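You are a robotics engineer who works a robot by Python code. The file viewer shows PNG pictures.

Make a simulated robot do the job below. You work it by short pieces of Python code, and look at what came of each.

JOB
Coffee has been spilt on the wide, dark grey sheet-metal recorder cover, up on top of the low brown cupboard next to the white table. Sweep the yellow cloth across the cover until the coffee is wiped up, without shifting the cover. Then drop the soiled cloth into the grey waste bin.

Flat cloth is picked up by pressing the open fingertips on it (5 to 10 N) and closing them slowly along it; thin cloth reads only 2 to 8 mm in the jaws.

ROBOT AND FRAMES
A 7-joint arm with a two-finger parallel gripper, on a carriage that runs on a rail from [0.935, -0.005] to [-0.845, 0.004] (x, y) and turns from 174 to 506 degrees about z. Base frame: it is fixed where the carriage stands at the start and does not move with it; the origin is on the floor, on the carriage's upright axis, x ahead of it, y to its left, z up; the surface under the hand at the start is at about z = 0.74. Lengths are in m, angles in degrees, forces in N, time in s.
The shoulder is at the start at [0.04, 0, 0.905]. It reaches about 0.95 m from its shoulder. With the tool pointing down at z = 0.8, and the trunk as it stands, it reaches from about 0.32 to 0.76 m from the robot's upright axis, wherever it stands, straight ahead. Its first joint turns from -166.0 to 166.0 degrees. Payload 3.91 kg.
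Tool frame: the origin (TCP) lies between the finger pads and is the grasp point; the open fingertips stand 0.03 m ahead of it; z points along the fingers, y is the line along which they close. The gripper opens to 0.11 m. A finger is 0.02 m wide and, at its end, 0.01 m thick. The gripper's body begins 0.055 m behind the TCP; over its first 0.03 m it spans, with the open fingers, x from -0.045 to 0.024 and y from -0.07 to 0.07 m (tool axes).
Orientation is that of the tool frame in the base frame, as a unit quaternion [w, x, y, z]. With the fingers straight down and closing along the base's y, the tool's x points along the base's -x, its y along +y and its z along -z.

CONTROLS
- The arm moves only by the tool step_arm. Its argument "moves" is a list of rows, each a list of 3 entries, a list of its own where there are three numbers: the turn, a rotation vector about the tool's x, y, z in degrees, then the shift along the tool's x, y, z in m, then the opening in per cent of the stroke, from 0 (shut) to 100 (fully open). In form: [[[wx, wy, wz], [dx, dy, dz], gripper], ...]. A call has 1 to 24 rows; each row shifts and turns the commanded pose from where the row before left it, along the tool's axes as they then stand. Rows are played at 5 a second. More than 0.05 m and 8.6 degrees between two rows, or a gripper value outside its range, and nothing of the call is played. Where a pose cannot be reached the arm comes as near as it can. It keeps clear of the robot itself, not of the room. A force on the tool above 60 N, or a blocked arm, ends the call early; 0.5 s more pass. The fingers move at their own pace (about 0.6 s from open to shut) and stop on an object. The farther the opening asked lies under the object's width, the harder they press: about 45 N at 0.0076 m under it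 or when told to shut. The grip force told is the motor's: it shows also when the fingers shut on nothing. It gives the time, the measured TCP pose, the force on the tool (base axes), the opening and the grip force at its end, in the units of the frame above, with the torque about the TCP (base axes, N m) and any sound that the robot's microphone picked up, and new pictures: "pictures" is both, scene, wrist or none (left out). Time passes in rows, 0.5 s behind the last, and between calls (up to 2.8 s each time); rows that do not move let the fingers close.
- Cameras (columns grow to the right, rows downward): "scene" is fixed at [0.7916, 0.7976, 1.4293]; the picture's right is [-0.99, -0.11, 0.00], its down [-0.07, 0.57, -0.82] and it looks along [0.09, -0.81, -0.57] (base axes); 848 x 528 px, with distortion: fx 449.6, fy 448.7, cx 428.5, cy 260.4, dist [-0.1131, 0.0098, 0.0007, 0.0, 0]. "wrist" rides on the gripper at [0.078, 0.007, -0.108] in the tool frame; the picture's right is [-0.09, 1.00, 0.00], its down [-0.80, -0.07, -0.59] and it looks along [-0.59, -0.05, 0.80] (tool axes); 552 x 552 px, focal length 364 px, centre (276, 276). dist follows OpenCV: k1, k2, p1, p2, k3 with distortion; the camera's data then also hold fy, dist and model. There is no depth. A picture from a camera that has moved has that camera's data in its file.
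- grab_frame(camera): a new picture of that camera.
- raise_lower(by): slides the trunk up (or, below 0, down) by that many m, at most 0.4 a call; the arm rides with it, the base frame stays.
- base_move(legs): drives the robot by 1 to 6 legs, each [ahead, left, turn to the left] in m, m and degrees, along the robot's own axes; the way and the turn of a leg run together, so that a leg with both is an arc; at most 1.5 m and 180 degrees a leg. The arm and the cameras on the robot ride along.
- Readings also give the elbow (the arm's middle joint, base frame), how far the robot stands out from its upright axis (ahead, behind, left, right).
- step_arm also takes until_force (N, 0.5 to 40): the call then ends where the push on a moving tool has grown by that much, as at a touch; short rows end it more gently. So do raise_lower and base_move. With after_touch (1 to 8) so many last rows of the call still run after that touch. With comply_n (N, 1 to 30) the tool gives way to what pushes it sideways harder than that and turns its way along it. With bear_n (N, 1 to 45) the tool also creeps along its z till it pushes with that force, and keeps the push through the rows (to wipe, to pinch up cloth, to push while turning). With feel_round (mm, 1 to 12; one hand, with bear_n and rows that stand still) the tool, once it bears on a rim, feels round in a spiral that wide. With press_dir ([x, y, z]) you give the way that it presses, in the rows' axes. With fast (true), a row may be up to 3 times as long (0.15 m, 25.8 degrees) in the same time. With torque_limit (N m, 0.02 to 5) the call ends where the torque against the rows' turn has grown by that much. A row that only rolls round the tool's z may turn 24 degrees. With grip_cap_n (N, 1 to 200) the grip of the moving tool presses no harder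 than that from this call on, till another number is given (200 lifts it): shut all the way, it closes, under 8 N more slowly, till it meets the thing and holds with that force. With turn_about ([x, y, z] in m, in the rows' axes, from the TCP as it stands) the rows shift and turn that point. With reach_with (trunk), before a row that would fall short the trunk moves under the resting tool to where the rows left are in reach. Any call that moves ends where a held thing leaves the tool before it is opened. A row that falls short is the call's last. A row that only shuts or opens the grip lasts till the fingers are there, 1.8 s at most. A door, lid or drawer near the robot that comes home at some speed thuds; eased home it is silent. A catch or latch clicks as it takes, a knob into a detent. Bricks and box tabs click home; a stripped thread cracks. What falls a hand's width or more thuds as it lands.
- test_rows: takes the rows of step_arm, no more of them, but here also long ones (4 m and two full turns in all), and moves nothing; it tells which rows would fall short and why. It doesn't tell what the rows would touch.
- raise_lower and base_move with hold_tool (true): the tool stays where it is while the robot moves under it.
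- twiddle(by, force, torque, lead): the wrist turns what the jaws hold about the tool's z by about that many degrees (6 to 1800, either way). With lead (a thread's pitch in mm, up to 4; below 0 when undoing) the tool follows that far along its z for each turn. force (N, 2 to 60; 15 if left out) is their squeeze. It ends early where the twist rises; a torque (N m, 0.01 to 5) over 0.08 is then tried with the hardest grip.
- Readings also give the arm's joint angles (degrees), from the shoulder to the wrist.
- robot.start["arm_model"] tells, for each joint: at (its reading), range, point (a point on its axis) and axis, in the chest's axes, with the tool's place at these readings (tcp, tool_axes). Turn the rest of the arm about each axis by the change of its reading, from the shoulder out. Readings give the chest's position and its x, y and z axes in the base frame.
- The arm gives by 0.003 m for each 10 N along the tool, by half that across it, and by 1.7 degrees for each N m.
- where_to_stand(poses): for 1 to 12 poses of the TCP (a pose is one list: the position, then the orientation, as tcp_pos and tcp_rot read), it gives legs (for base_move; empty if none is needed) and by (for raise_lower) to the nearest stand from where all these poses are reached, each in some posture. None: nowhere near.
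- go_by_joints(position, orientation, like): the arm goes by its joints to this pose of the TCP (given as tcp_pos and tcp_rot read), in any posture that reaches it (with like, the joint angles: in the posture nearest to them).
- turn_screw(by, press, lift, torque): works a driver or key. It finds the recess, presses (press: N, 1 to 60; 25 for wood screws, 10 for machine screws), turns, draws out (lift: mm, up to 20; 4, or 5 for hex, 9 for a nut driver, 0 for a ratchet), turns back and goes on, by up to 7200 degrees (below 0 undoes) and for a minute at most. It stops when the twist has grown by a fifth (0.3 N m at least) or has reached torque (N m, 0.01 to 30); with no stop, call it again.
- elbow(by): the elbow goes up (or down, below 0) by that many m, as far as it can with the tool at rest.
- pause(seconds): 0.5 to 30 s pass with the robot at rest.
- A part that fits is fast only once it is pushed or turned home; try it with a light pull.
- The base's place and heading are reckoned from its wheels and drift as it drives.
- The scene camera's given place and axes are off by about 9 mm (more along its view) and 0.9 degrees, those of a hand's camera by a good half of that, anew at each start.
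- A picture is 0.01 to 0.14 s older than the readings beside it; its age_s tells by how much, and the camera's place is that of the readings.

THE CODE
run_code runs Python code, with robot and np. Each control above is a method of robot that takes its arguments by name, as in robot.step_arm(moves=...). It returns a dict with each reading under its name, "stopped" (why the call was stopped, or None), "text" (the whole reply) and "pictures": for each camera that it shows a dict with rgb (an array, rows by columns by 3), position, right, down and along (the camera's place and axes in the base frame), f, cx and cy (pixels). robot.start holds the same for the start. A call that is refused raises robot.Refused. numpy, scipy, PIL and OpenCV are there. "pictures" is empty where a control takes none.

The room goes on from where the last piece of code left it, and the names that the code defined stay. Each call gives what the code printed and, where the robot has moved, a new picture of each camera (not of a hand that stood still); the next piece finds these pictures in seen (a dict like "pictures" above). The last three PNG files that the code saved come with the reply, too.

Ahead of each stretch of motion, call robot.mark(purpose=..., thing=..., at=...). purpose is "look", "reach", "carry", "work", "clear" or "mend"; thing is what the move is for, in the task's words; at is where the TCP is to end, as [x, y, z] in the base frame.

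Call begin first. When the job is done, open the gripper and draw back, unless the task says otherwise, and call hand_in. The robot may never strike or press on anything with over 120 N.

Request:
begin()

```text
The code runs in /workdir/runs/start0.
time_s: 0.0
tcp_pos: [0.3531, -0.3414, 0.9993]
tcp_rot: [0.0, 0.0, 1.0, 0.0]
contact_force: [0.4, -0.9, -0.6]
wrist_torque: [0.02, -0.01, 0.01]
finger_gap: 0.11
grasp_force: 0.1
joint angles: [54.7, 10.9, 8.3, 96.0, -1.6, 73.2, -46.0]
elbow: [0.104, -0.0856, 1.2691]
trunk travel left (down, up): [-0.35, 0.24]
robot x, y, heading: [0.0014, -0.0012, -0.1]
stands out: [1.146, 1.055, 0.243, 0.412]
chest position: [-0.0, 0.0002, 0.9054]
chest axes: [[1.0, 0.0, 0.0], [0.0, 1.0, 0.0], [0.0, 0.0, 1.0]]
at 0 s; pictures: scene, wrist
```

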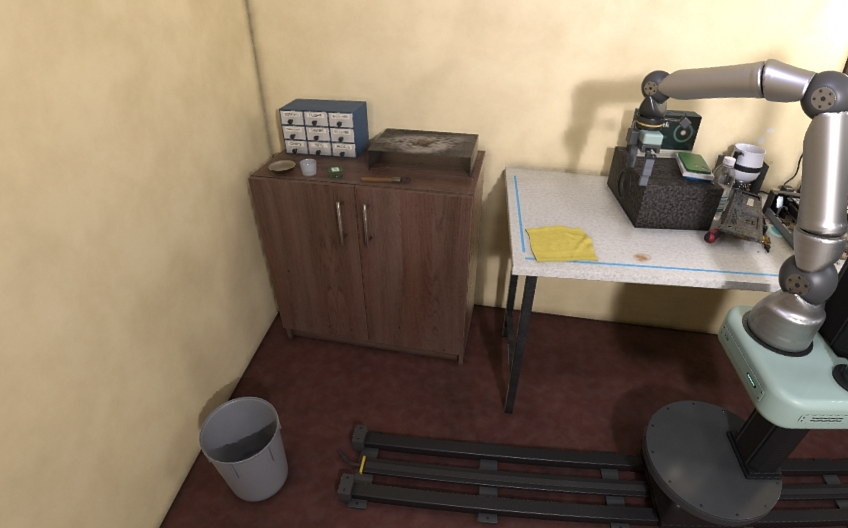

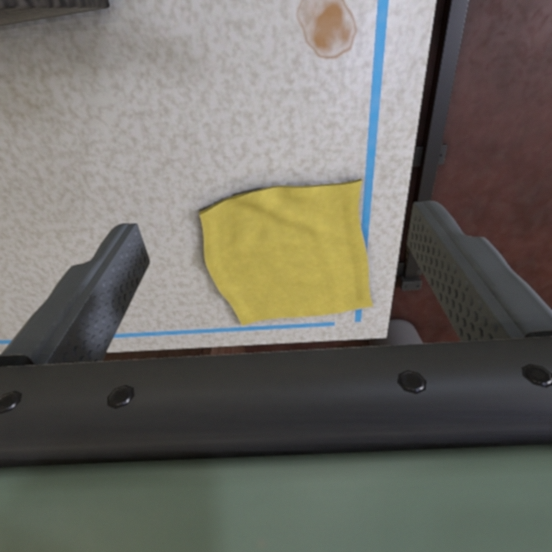

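```python
import numpy as np, cv2
from PIL import Image
S=robot.start
print(S.keys())
for k,v in S['pictures'].items():
    print(k,{a:(b if a!='rgb' else b.shape) for a,b in v.items()})
print(S['arm_model'])
print(S['text'])
im=S['pictures']['scene']['rgb']
Image.fromarray(im[80:220,240:520]).resize((1400,700),Image.LANCZOS).save('a.png')
Image.fromarray(im[60:320,480:848]).resize((1472,1040),Image.LANCZOS).save('b.png')
Image.fromarray(im).resize((1696,1056),Image.LANCZOS).save('c.png')
```

```text
dict_keys(['stopped', 'text', 'time_s', 'tcp_pos', 'tcp_rot', 'contact_force', 'wrist_torque', 'finger_gap', 'grasp_force', 'joint angles', 'elbow', 'trunk travel left (down, up)', 'robot x, y, heading', 'stands out', 'chest position', 'chest axes', 'pictures', 'arm_model'])
scene {'position': array([0.7916, 0.7976, 1.4293]), 'right': array([-0.9935, -0.1142,  0.    ]), 'down': array([-0.0657,  0.5713, -0.8181]), 'along': array([ 0.0934, -0.8128, -0.575 ]), 'f': 449.6, 'cx': 428.5, 'cy': 260.4, 'fy': 448.7, 'dist': array([-0.1131,  0.0098,  0.0007,  0.    ,  0.    ]), 'model': 'radial', 'age_s': 0.104, 'rgb': (528, 848, 3)}
wrist {'position': array([ 0.2754, -0.3358,  1.1064]), 'right': array([ 8.840e-02,  9.961e-01, -5.000e-04]), 'down': array([ 0.8006, -0.0708,  0.5951]), 'along': array([ 0.5928, -0.0529, -0.8036]), 'f': 364.5, 'cx': 276.0, 'cy': 276.0, 'age_s': 0.104, 'rgb': (552, 552, 3)}
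{'at': [54.71, 10.89, 8.32, 96.0, -1.64, 73.23, -46.05], 'range': [[-164.0, 164.0], [-84.0, 118.0], [-147.0, 147.0], [2.0, 147.0], [-164.0, 164.0], [-115.0, 115.0], [-172.0, 172.0]], 'point': [[0.04, 0.0, -0.16], [0.04, 0.0, 0.0], [0.0524, -0.0176, 0.1119], [0.1071, -0.0854, 0.3661], [0.1905, -0.1734, 0.369], [0.3531, -0.3422, 0.2984], [0.3531, -0.3422, 0.2284]], 'axis': [[0.0, 0.0, -1.0], [0.8163, 0.5777, 0.0], [0.1091, -0.1541, 0.982], [0.7256, 0.6876, 0.0273], [0.6643, -0.6895, -0.2886], [0.7201, 0.6939, 0.0], [0.0, -0.0001, -1.0]], 'slides': [False, False, False, False, False, False, False], 'tcp': [0.3531, -0.3422, 0.0934], 'tool_axes': [[-1.0, 0.0003, 0.0], [0.0003, 1.0, -0.0001], [0.0, -0.0001, -1.0]]}
time_s: 0.0
tcp_pos: [0.3531, -0.3414, 0.9993]
tcp_rot: [0.0, 0.0, 1.0, 0.0]
contact_force: [0.4, -0.9, -0.6]
wrist_torque: [0.02, -0.01, 0.01]
finger_gap: 0.11
grasp_force: 0.1
joint angles: [54.7, 10.9, 8.3, 96.0, -1.6, 73.2, -46.0]
elbow: [0.104, -0.0856, 1.2691]
trunk travel left (down, up): [-0.35, 0.24]
robot x, y, heading: [0.0014, -0.0012, -0.1]
stands out: [1.146, 1.055, 0.243, 0.412]
chest position: [-0.0, 0.0002, 0.9054]
chest axes: [[1.0, 0.0, 0.0], [0.0, 1.0, 0.0], [0.0, 0.0, 1.0]]
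at 0 s; pictures: a.png, b.png, c.png
```

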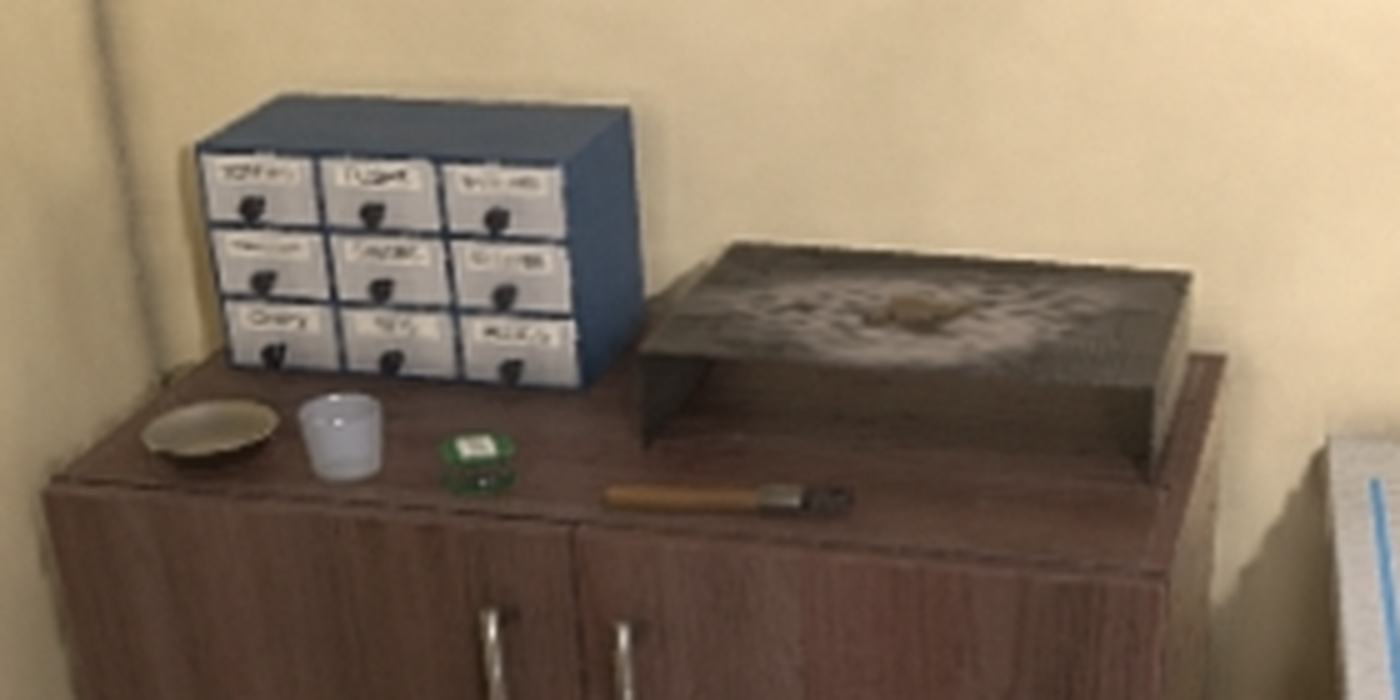

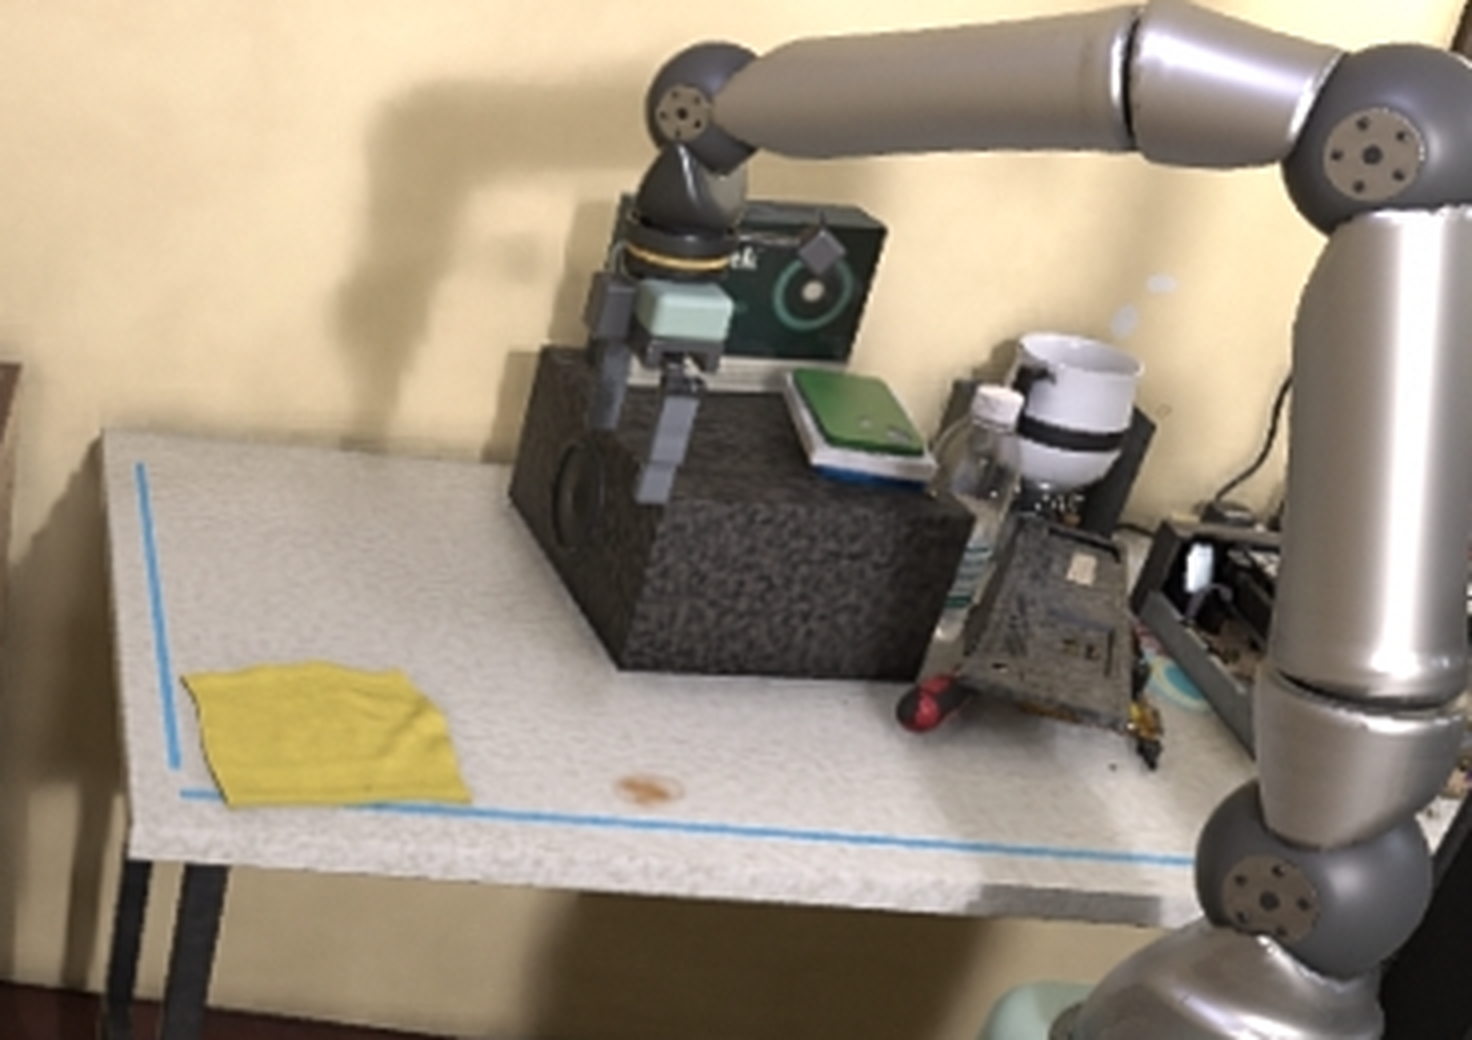

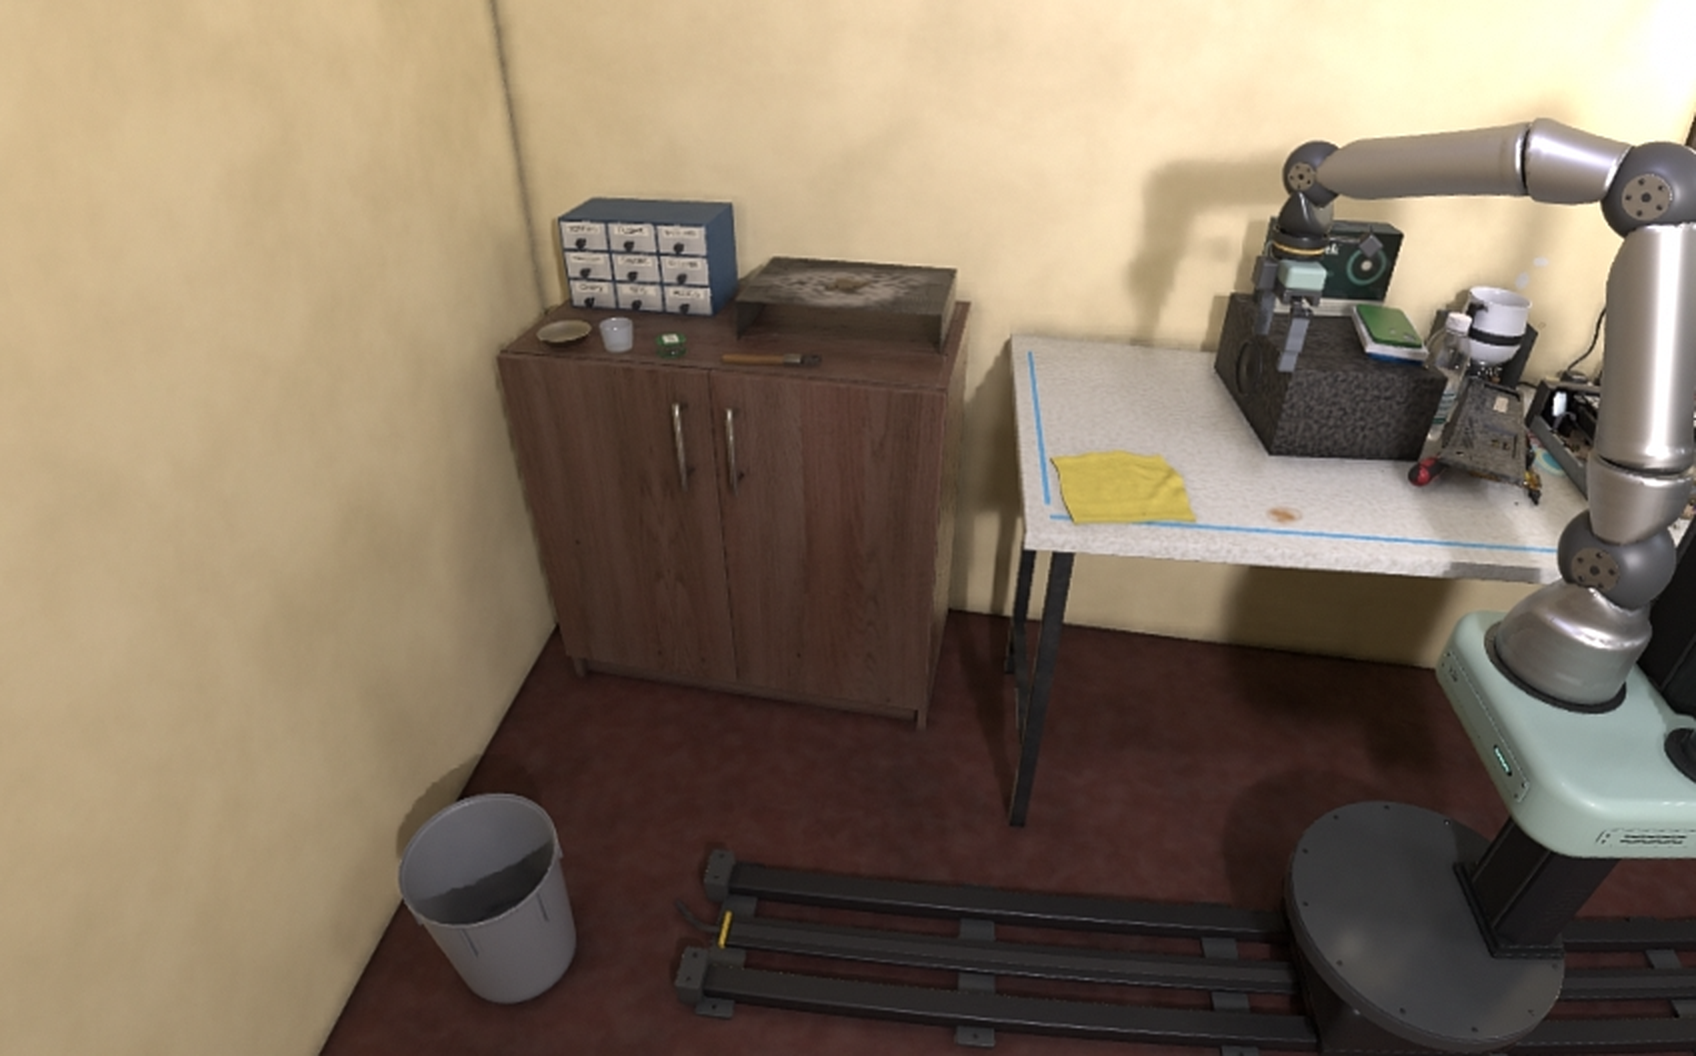

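```python
from scipy.spatial.transform import Rotation as Rot
def ray(c,u,v):
    if 'dist' in c and c['dist'] is not None:
        K=np.array([[c['f'],0,c['cx']],[0,c.get('fy',c['f']),c['cy']],[0,0,1]])
        p=cv2.undistortPointsIter(np.array([[[u,v]]],float),K,np.array(c['dist'],float),None,None,(3,100,1e-9))[0,0]
    else:
        p=np.array([(u-c['cx'])/c['f'],(v-c['cy'])/c['f']])
    d=np.array(c['along'])+p[0]*np.array(c['right'])+p[1]*np.array(c['down'])
    return np.array(c['position'],float),d/np.linalg.norm(d)
def onz(c,u,v,z):
    o,d=ray(c,u,v); return o+d*(z-o[2])/d[2]
def proj(c,P):
    P=np.array(P,float)-c['position']
    x=P@c['right']/(P@c['along']); y=P@c['down']/(P@c['along'])
    if 'dist' in c:
        k1,k2,p1,p2,k3=c['dist']; r2=x*x+y*y
        f=1+k1*r2+k2*r2*r2+k3*r2**3
        x,y=x*f+2*p1*x*y+p2*(r2+2*x*x), y*f+p1*(r2+2*y*y)+2*p2*x*y
    return np.array([c['cx']+c['f']*x,c['cy']+c.get('fy',c['f'])*y])
def tri(*obs):
    A=np.zeros((3,3));b=np.zeros(3);rs=[]
    for c,u,v in obs:
        o,d=ray(c,u,v);M=np.eye(3)-np.outer(d,d);A+=M;b+=M@o;rs.append((o,M))
    P=np.linalg.solve(A,b)
    return P,[float(np.linalg.norm(M@(P-o))) for o,M in rs]
np.set_printoptions(precision=4,suppress=True)
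sc0=S['pictures']['scene'];w0=S['pictures']['wrist']
# cloth corners
cs=[(525.5,229.5),(537,261.3),(597.8,260.5),(580.5,227.8)]
cw=[(243,325),(372,306),(362,180),(199,210)]
for a,b in zip(cs,cw):
    print(tri((sc0,*a),(w0,*b)),onz(sc0,*a,.74),onz(w0,*b,.74))
print('stain',tri((sc0,642,257.3),(w0,328,24)))
print('table corner',tri((sc0,513,267.5),(w0,388,338)))
print('table',[onz(sc0,*p,.74) for p in [(506,167.5),(513,267.5),(770,282)]])
print('floor', [onz(sc0,*p,0) for p in [(461,364),(290,338),(509,413),(475,304),(278,314),(160,527),(730,335)]])
for z in [.7,.75,.8,.85,.9]:
    print(z,[onz(sc0,*p,z) for p in [(249.5,177),(473,194),(485.5,151)]])
```

```text
(array([ 0.6343, -0.4123,  0.7216]), [0.00767158473279204, 0.007671584732791984]) [ 0.6351 -0.369   0.74  ] [ 0.626  -0.4131  0.74  ]
(array([ 0.6136, -0.2317,  0.7261]), [0.004560048640517654, 0.004560048640517559]) [ 0.6146 -0.2059  0.74  ] [ 0.6065 -0.237   0.74  ]
(array([ 0.4377, -0.2557,  0.7215]), [0.0009494348738011766, 0.0009494348738012364]) [ 0.4477 -0.2289  0.74  ] [ 0.4291 -0.2592  0.74  ]
(array([ 0.4571, -0.4418,  0.7172]), [0.0016789576306179659, 0.0016789576306179101]) [ 0.467  -0.3999  0.74  ] [ 0.448  -0.4365  0.74  ]
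stain (array([ 0.2971, -0.2937,  0.7163]), [0.005466172824497443, 0.005466172824497385])
table corner (array([ 0.6808, -0.2023,  0.7225]), [0.006112594493013592, 0.006112594493013733])
table [array([ 0.6797, -0.8262,  0.74  ]), array([ 0.6801, -0.1699,  0.74  ]), array([-0.0158, -0.182 ,  0.74  ])]
floor [array([ 0.8026, -0.4884,  0.    ]), array([ 1.5721, -0.5492,  0.    ]), array([ 0.608 , -0.2622,  0.    ]), array([ 0.7567, -0.8814,  0.    ]), array([ 1.6882, -0.6969,  0.    ]), array([1.6968, 0.3254, 0.    ]), array([-0.4512, -0.7798,  0.    ])]
0.7 [array([ 1.6798, -0.7244,  0.7   ]), array([ 0.7988, -0.6644,  0.7   ]), array([ 0.7574, -1.0916,  0.7   ])]
0.75 [array([ 1.6189, -0.6201,  0.75  ]), array([ 0.7983, -0.5642,  0.75  ]), array([ 0.7597, -0.9621,  0.75  ])]
0.8 [array([ 1.558 , -0.5157,  0.8   ]), array([ 0.7978, -0.4639,  0.8   ]), array([ 0.7621, -0.8326,  0.8   ])]
0.85 [array([ 1.4971, -0.4114,  0.85  ]), array([ 0.7973, -0.3637,  0.85  ]), array([ 0.7644, -0.703 ,  0.85  ])]
0.9 [array([ 1.4362, -0.307 ,  0.9   ]), array([ 0.7968, -0.2635,  0.9   ]), array([ 0.7668, -0.5735,  0.9   ])]
at 0 s; pictures: none, as the robot has not moved
```

```python
def ony(c,u,v,y):
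    o,d=ray(c,u,v); return o+d*(y-o[1])/d[1]
for zc in [.77,.78,.79,.80]:
    b1=onz(sc0,470.4,176.4,zc);b2=onz(sc0,369,169,zc)
    t1=ony(sc0,471.2,157.2,b1[1]);t2=ony(sc0,368.2,149.8,b2[1])
    zt=(t1[2]+t2[2])/2
    print(zc,b1,b2,t1,t2,'\n  ',[onz(sc0,*p,zt) for p in [(387,128.2),(478.2,134),(423,142.4)]])
    print('  drawers',onz(sc0,356,157.5,zc),onz(sc0,286,153.5,zc),ony(sc0,353,113,onz(sc0,356,157.5,zc)[1]))
print('bin')
for z in [.22,.25,.28,.3,.33]:
    pts=np.array([onz(sc0,*p,z) for p in [(200,439),(246,397.5),(279,419),(234,462.5),(212,414),(266,450),(268,402),(209,457)]])
    A=np.c_[2*pts[:,:2],np.ones(len(pts))];s=np.linalg.lstsq(A,(pts[:,:2]**2).sum(1),rcond=None)[0]
    print(z,s[:2],np.sqrt(s[2]+s[0]**2+s[1]**2))
print([onz(sc0,*p,0) for p in [(256,501),(288,470),(236,494),(276,493)]])
im=sc0['rgb']
Image.fromarray(im[115:185,355:495]).resize((1400,700),Image.BICUBIC).save('a.png')
Image.fromarray(im[380:520,180:320]).resize((980,980),Image.BICUBIC).save('b.png')
Image.fromarray(w0['rgb'][150:350,170:410]).resize((1200,1000),Image.BICUBIC).save('c.png')
```

```text
0.77 [ 0.8115 -0.6604  0.77  ] [ 1.1791 -0.6838  0.77  ] [ 0.8123 -0.6604  0.8416] [ 1.1767 -0.6838  0.8437] 
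   [array([ 1.1561, -0.9251,  0.8427]), array([ 0.7935, -0.8979,  0.8427]), array([ 0.9933, -0.7802,  0.8427])]
  drawers [ 1.2538 -0.7866  0.77  ] [ 1.5453 -0.8049  0.77  ] [ 1.2503 -0.7866  0.9436]
0.78 [ 0.8112 -0.6383  0.78  ] [ 1.1732 -0.6613  0.78  ] [ 0.812  -0.6383  0.8505] [ 1.1709 -0.6613  0.8526] 
   [array([ 1.1506, -0.899 ,  0.8516]), array([ 0.7934, -0.8722,  0.8516]), array([ 0.9902, -0.7563,  0.8516])]
  drawers [ 1.2468 -0.7626  0.78  ] [ 1.5339 -0.7806  0.78  ] [ 1.2433 -0.7626  0.9509]
0.79 [ 0.8109 -0.6162  0.79  ] [ 1.1673 -0.6388  0.79  ] [ 0.8117 -0.6162  0.8594] [ 1.165  -0.6388  0.8615] 
   [array([ 1.145 , -0.8729,  0.8605]), array([ 0.7934, -0.8465,  0.8605]), array([ 0.9872, -0.7324,  0.8605])]
  drawers [ 1.2398 -0.7386  0.79  ] [ 1.5224 -0.7563  0.79  ] [ 1.2364 -0.7386  0.9583]
0.8 [ 0.8106 -0.594   0.8   ] [ 1.1615 -0.6164  0.8   ] [ 0.8113 -0.594   0.8684] [ 1.1592 -0.6164  0.8704] 
   [array([ 1.1395, -0.8468,  0.8694]), array([ 0.7934, -0.8208,  0.8694]), array([ 0.9841, -0.7084,  0.8694])]
  drawers [ 1.2328 -0.7145  0.8   ] [ 1.511 -0.732  0.8  ] [ 1.2294 -0.7145  0.9657]
bin
0.22 [1.4686 0.0649] 0.12211584905875884
0.25 [1.4518 0.0831] 0.11908643082361409
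0.28 [1.435  0.1013] 0.116057012588467
0.3 [1.4238 0.1134] 0.1140374004317063
0.33 [1.407  0.1316] 0.11100798219656931
[array([1.423, 0.186, 0.   ]), array([1.3563, 0.0636, 0.    ]), array([1.4986, 0.1744, 0.    ]), array([ 1.3677,  0.1491, -0.    ])]
at 0 s; pictures: a.png, b.png, c.png
```

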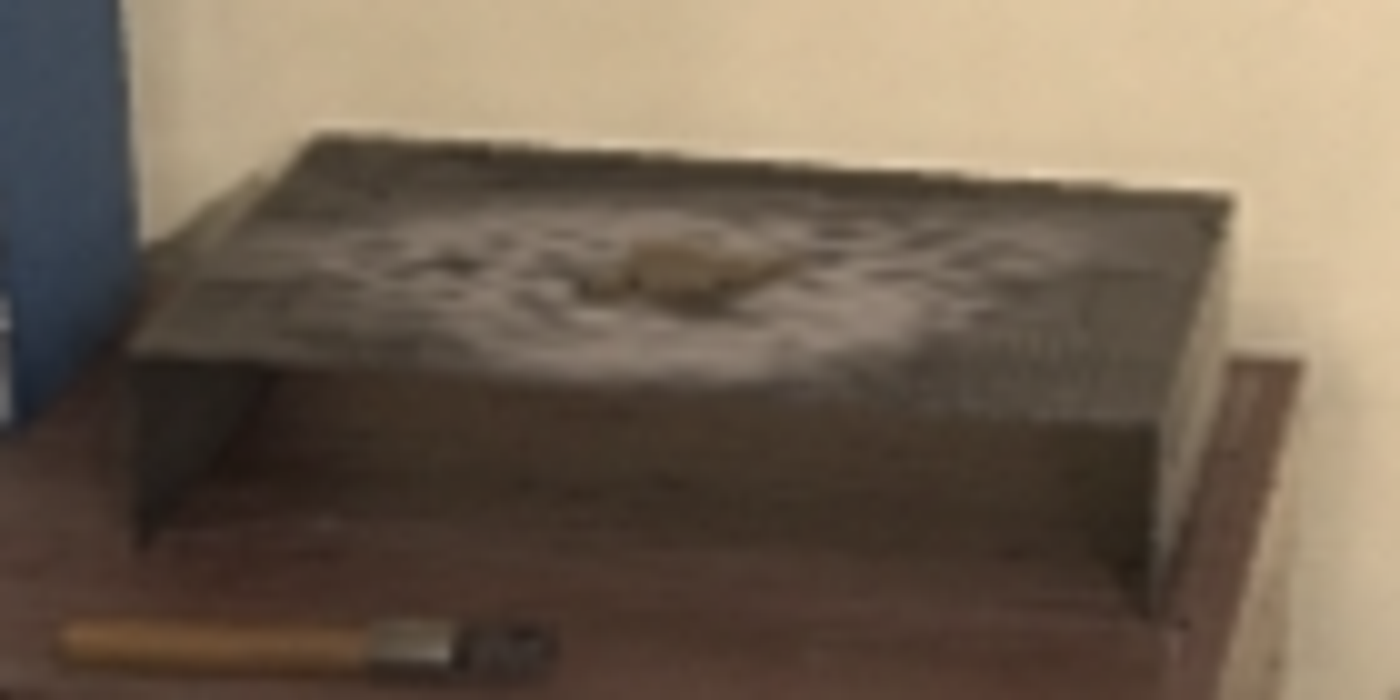

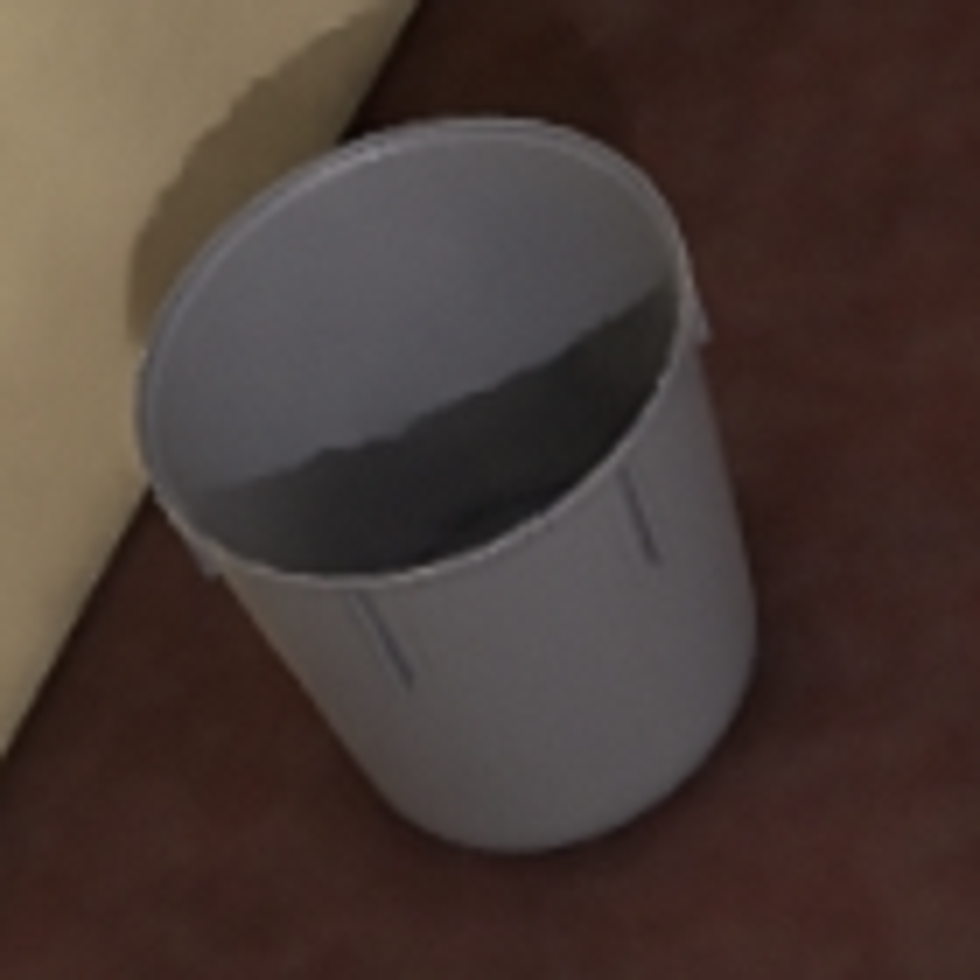

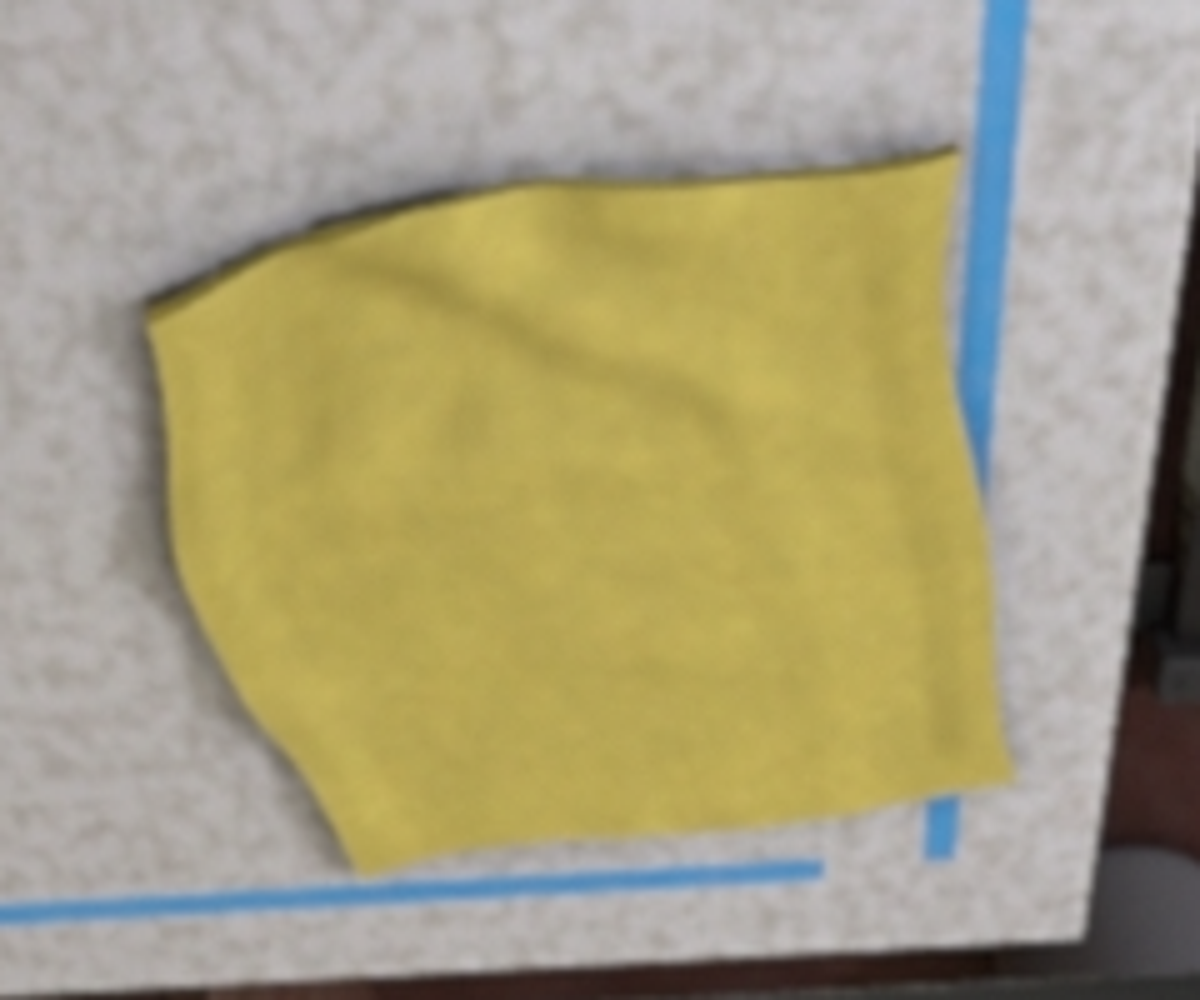

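```python
def q2R(q): return Rot.from_quat([q[1],q[2],q[3],q[0]])
def R2q(R):
    x,y,z,w=R.as_quat(); return [float(w),float(x),float(y),float(z)]
R0=q2R([0,0,1,0])
def ori(yaw=0,tilt=0):
    # yaw about base z; tilt: fingers lean away from the camera side
    return Rot.from_euler('z',yaw,degrees=True)*R0*Rot.from_euler('y',-tilt,degrees=True)
print(ori(-90,15).as_matrix())
print('chest',[onz(sc0,*p,.735) for p in [(728,310),(720,330),(775,405),(790,408),(845,412)]])
for tilt in (0,10,15,20):
    poses=[[x,y,.88]+R2q(ori(-90,tilt)) for x in (.92,1.06) for y in (-.70,-.80)]
    try:
        r=robot.where_to_stand(poses=poses); print(tilt,r['text'])
    except Exception as e: print(tilt,e)
r=robot.where_to_stand(poses=[[1.43,.11,.45]+R2q(ori(0,0))]);print(r['text'])
A=S['arm_model'];P=np.array(A['point']);print(np.linalg.norm(P[3]-P[1]),np.linalg.norm(P[5]-P[3]))
```

```text
[[-0.      1.      0.    ]
 [ 0.9659  0.     -0.2588]
 [-0.2588  0.     -0.9659]]
chest [array([ 0.1551, -0.0586,  0.735 ]), array([0.2059, 0.0163, 0.735 ]), array([0.1734, 0.2283, 0.735 ]), array([0.1438, 0.2347, 0.735 ]), array([0.0223, 0.2418, 0.735 ])]
0 legs: None
by: None
10 legs: None
by: None
15 legs: None
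by: None
20 legs: [[0.9399, -0.0048, 0.0], [0.0, 0.0, -60.0]]
by: 0.1
legs: [[0.83, -0.0043, 0.0]]
by: -0.1
0.38187010880664646 0.36200211325350024
at 0 s; pictures: scene, wrist
```

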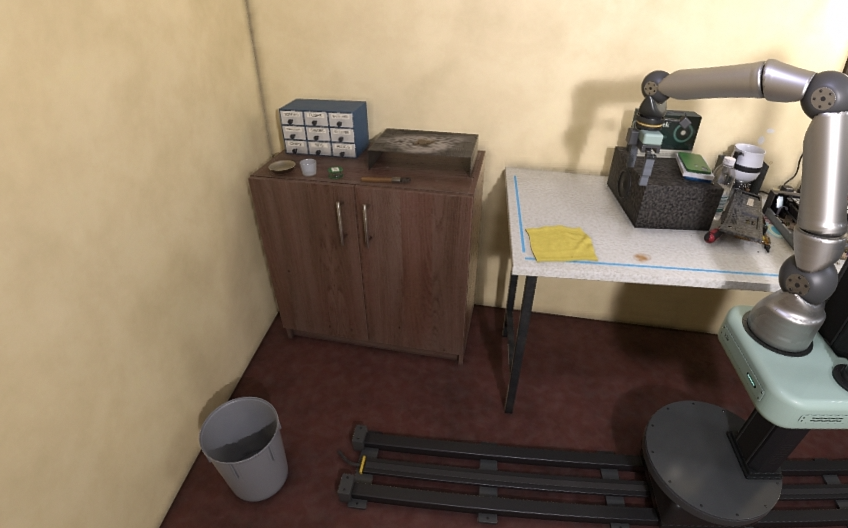

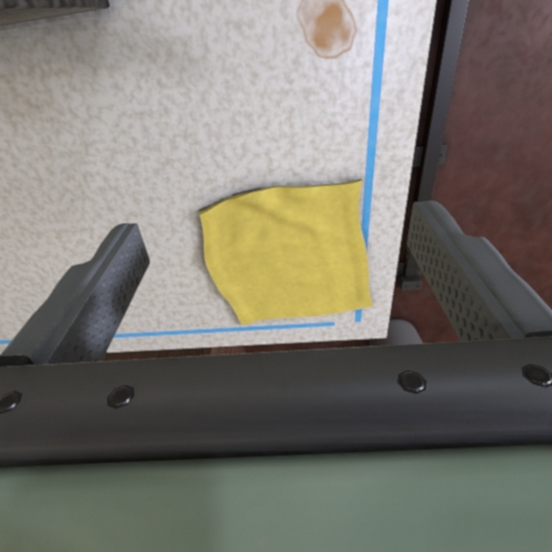

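```python
last=S
def pose(r=None):
    r=r or last
    return np.array(r['tcp_pos'],float),q2R(r['tcp_rot'])
def rows_from(poses,start=None):
    p,R=start or pose(); rows=[]
    for p2,R2,g in poses:
        d=R.inv().apply(np.array(p2)-p); w=(R.inv()*R2).as_rotvec(degrees=True)
        rows.append([[float(a) for a in w],[float(a) for a in d],float(g)]); p,R=np.array(p2,float),R2
    return rows
def line(p1,R1,g0,g1,n,start=None,via=None,ease=True):
    p0,Ra=start or pose(); p1=np.array(p1,float); rv=(Ra.inv()*R1).as_rotvec(); out=[]
    for i in range(1,n+1):
        t=i/n; s=(0.5*t+0.5*(3*t*t-2*t**3)) if ease else t
        p=p0+(p1-p0)*s if via is None else (1-s)**2*p0+2*s*(1-s)*np.array(via)+s*s*p1
        out.append((p,Ra*Rot.from_rotvec(rv*s),g0+(g1-g0)*s))
    return out
def go(poses,**k):
    global last
    last=robot.step_arm(moves=rows_from(poses),**k); print(last['text']); return last
tgt=[.535,-.337,.80]
ps=line(tgt,ori(0,0),100,75,8,via=[.52,-.337,.93])
print(robot.test_rows(moves=rows_from(ps))['text'])
robot.mark(purpose='reach',thing='yellow cloth',at=[.535,-.337,.755])
go(ps)
```

```text
every row is in reach
time_s: 2.3
tcp_pos: [0.5354, -0.3364, 0.7982]
tcp_rot: [0.0, 0.001, 1.0, 0.002]
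contact_force: [1.0, -0.2, -0.6]
wrist_torque: [0.02, -0.02, 0.01]
finger_gap: 0.0828
grasp_force: 0.1
joint angles: [39.9, 41.1, 8.8, 82.2, -6.7, 57.5, -29.6]
elbow: [0.2569, -0.1732, 1.1663]
joints allow a turn about the tool's z of: [240.0, -170.0]
trunk travel left (down, up): [-0.35, 0.24]
robot x, y, heading: [0.0014, -0.0012, -0.1]
stands out: [1.146, 1.055, 0.243, 0.393]
chest position: [-0.0, 0.0002, 0.9054]
chest axes: [[1.0, 0.0, 0.0], [0.0, 1.0, 0.0], [0.0, 0.0, 1.0]]
at 2 s; pictures: scene, wrist
```

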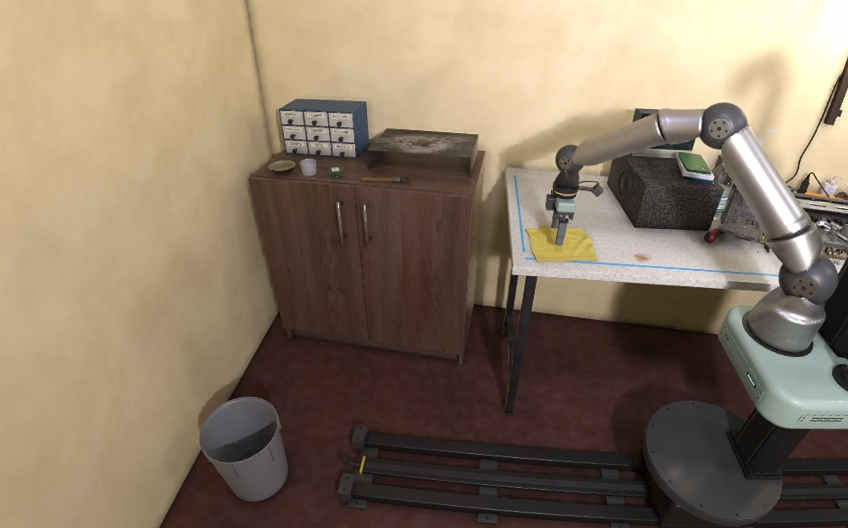

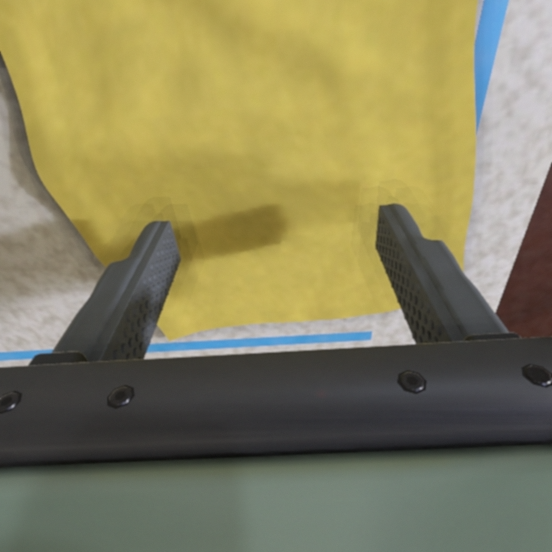

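```python
w1=seen['wrist']; sc1=seen['scene']
print(tri((w0,243,325),(w1,168,340)), tri((w0,334,324),(w1,371,335)))
p,R=pose()
ps=[(np.array([.535,-.337,z]),ori(0,0),75) for z in np.arange(p[2]-.005,.735,-.005)]
go(ps,until_force=4)
```

```text
(array([ 0.6137, -0.4106,  0.7516]), [0.0009188574794795988, 0.0009188574794795172]) (array([ 0.6221, -0.2882,  0.7511]), [0.0017212813553833647, 0.001721281355383293])
time_s: 4.2
tcp_pos: [0.5335, -0.3393, 0.7731]
tcp_rot: [-0.001, 0.0, 1.0, -0.002]
contact_force: [0.1, -0.1, 2.5]
wrist_torque: [0.04, 0.02, 0.0]
finger_gap: 0.0828
grasp_force: 0.1
joint angles: [39.7, 42.8, 8.2, 83.4, -7.2, 54.2, -29.3]
elbow: [0.2617, -0.1765, 1.1604]
joints allow a turn about the tool's z of: [240.0, -170.0]
trunk travel left (down, up): [-0.35, 0.24]
robot x, y, heading: [0.0014, -0.0012, -0.1]
stands out: [1.146, 1.055, 0.243, 0.394]
chest position: [-0.0001, 0.0003, 0.9053]
chest axes: [[1.0, 0.0, 0.0001], [0.0, 1.0, -0.0001], [-0.0001, 0.0001, 1.0]]
stopped in row 7: the force on the tool changed by as much as was asked; the commanded pose now lies on the row's line, as far along as the tool got
at 4 s; pictures: scene, wrist
```

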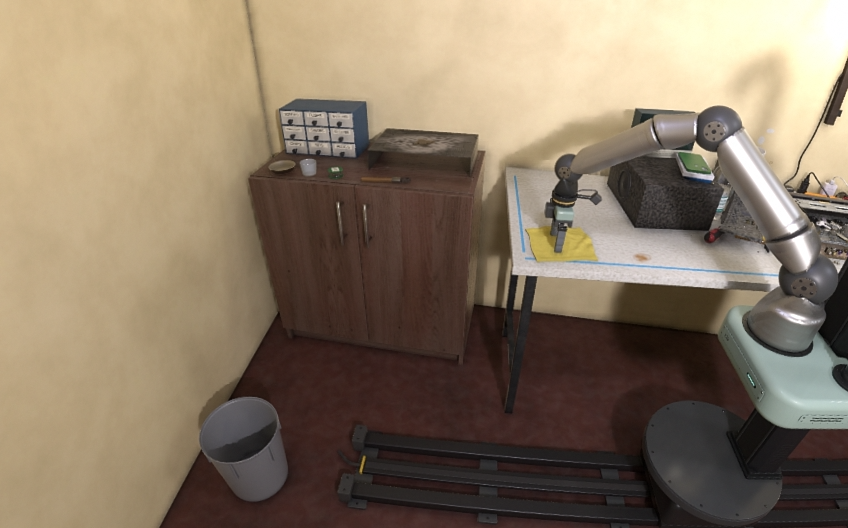

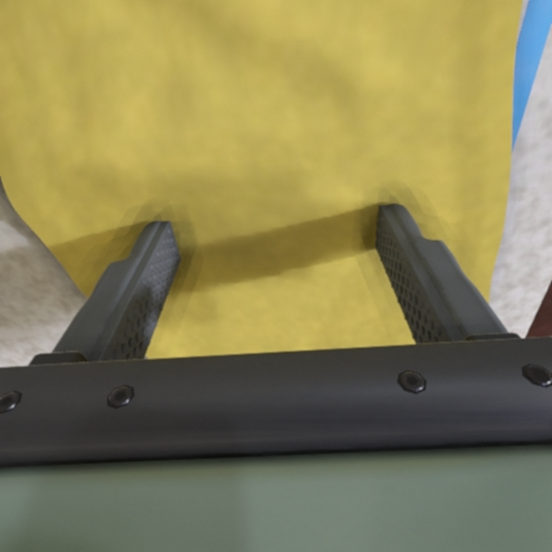

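```python
w2=seen['wrist']; sc2=seen['scene']
robot.mark(purpose='reach',thing='yellow cloth',at=[.534,-.339,.772])
rows=[[[0,0,0],[0,0,0],75]]*2+[[[0,0,0],[0,0,0],float(g)] for g in np.linspace(69,0,12)]+[[[0,0,0],[0,0,0],0]]
last=robot.step_arm(moves=rows,bear_n=7);print(last['text'])
```

```text
time_s: 14.4
tcp_pos: [0.5349, -0.3393, 0.7726]
tcp_rot: [0.0, 0.0, 1.0, -0.001]
contact_force: [-1.4, 1.3, 7.1]
mean force: [-0.46, 0.39, 6.92]
wrist_torque: [0.02, 0.04, 0.01]
finger_gap: 0.0086
grasp_force: 10.8
joint angles: [39.8, 43.0, 8.3, 83.1, -7.1, 54.3, -29.6]
elbow: [0.2648, -0.1787, 1.1573]
joints allow a turn about the tool's z of: [240.0, -170.0]
trunk travel left (down, up): [-0.35, 0.24]
robot x, y, heading: [0.0014, -0.0012, -0.1]
stands out: [1.146, 1.055, 0.243, 0.395]
chest position: [-0.0003, 0.0004, 0.9054]
chest axes: [[1.0, 0.0, 0.0003], [0.0, 1.0, -0.0002], [-0.0003, 0.0002, 1.0]]
at 14 s; pictures: scene, wrist
```

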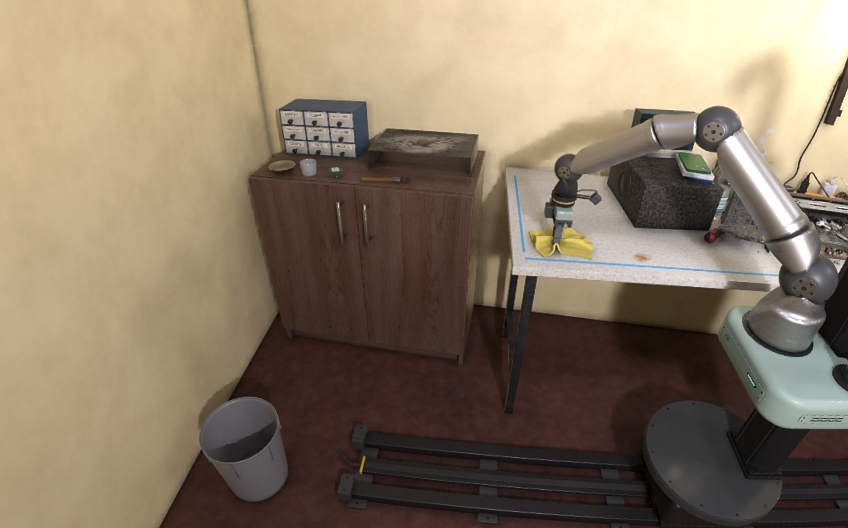

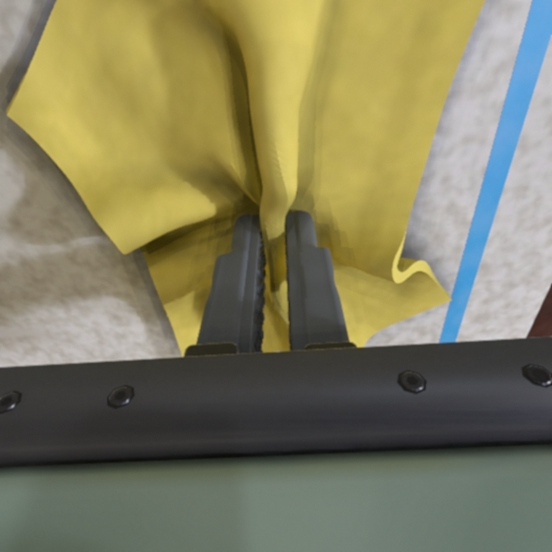

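```python
from scipy.optimize import least_squares
Image.fromarray(sc0['rgb'][120:200,610:690]).resize((960,960),Image.BICUBIC).save('a.png')
Image.fromarray(sc2['rgb'][190:280,505:615]).resize((1320,1080),Image.BICUBIC).save('b.png')
print(proj(sc0,[.3531,-.3414+.065,.9693]),proj(sc0,[.3531,-.3414-.055,.9693]),proj(sc2,[.5335,-.3393+.0514,.743]))
print(robot.grab_frame(camera='wrist')['text'])
```

```text
[649.9097 177.9953] [637.0811 159.6845] [563.5753 245.6417]
taken
at 14 s; pictures: a.png, b.png
```

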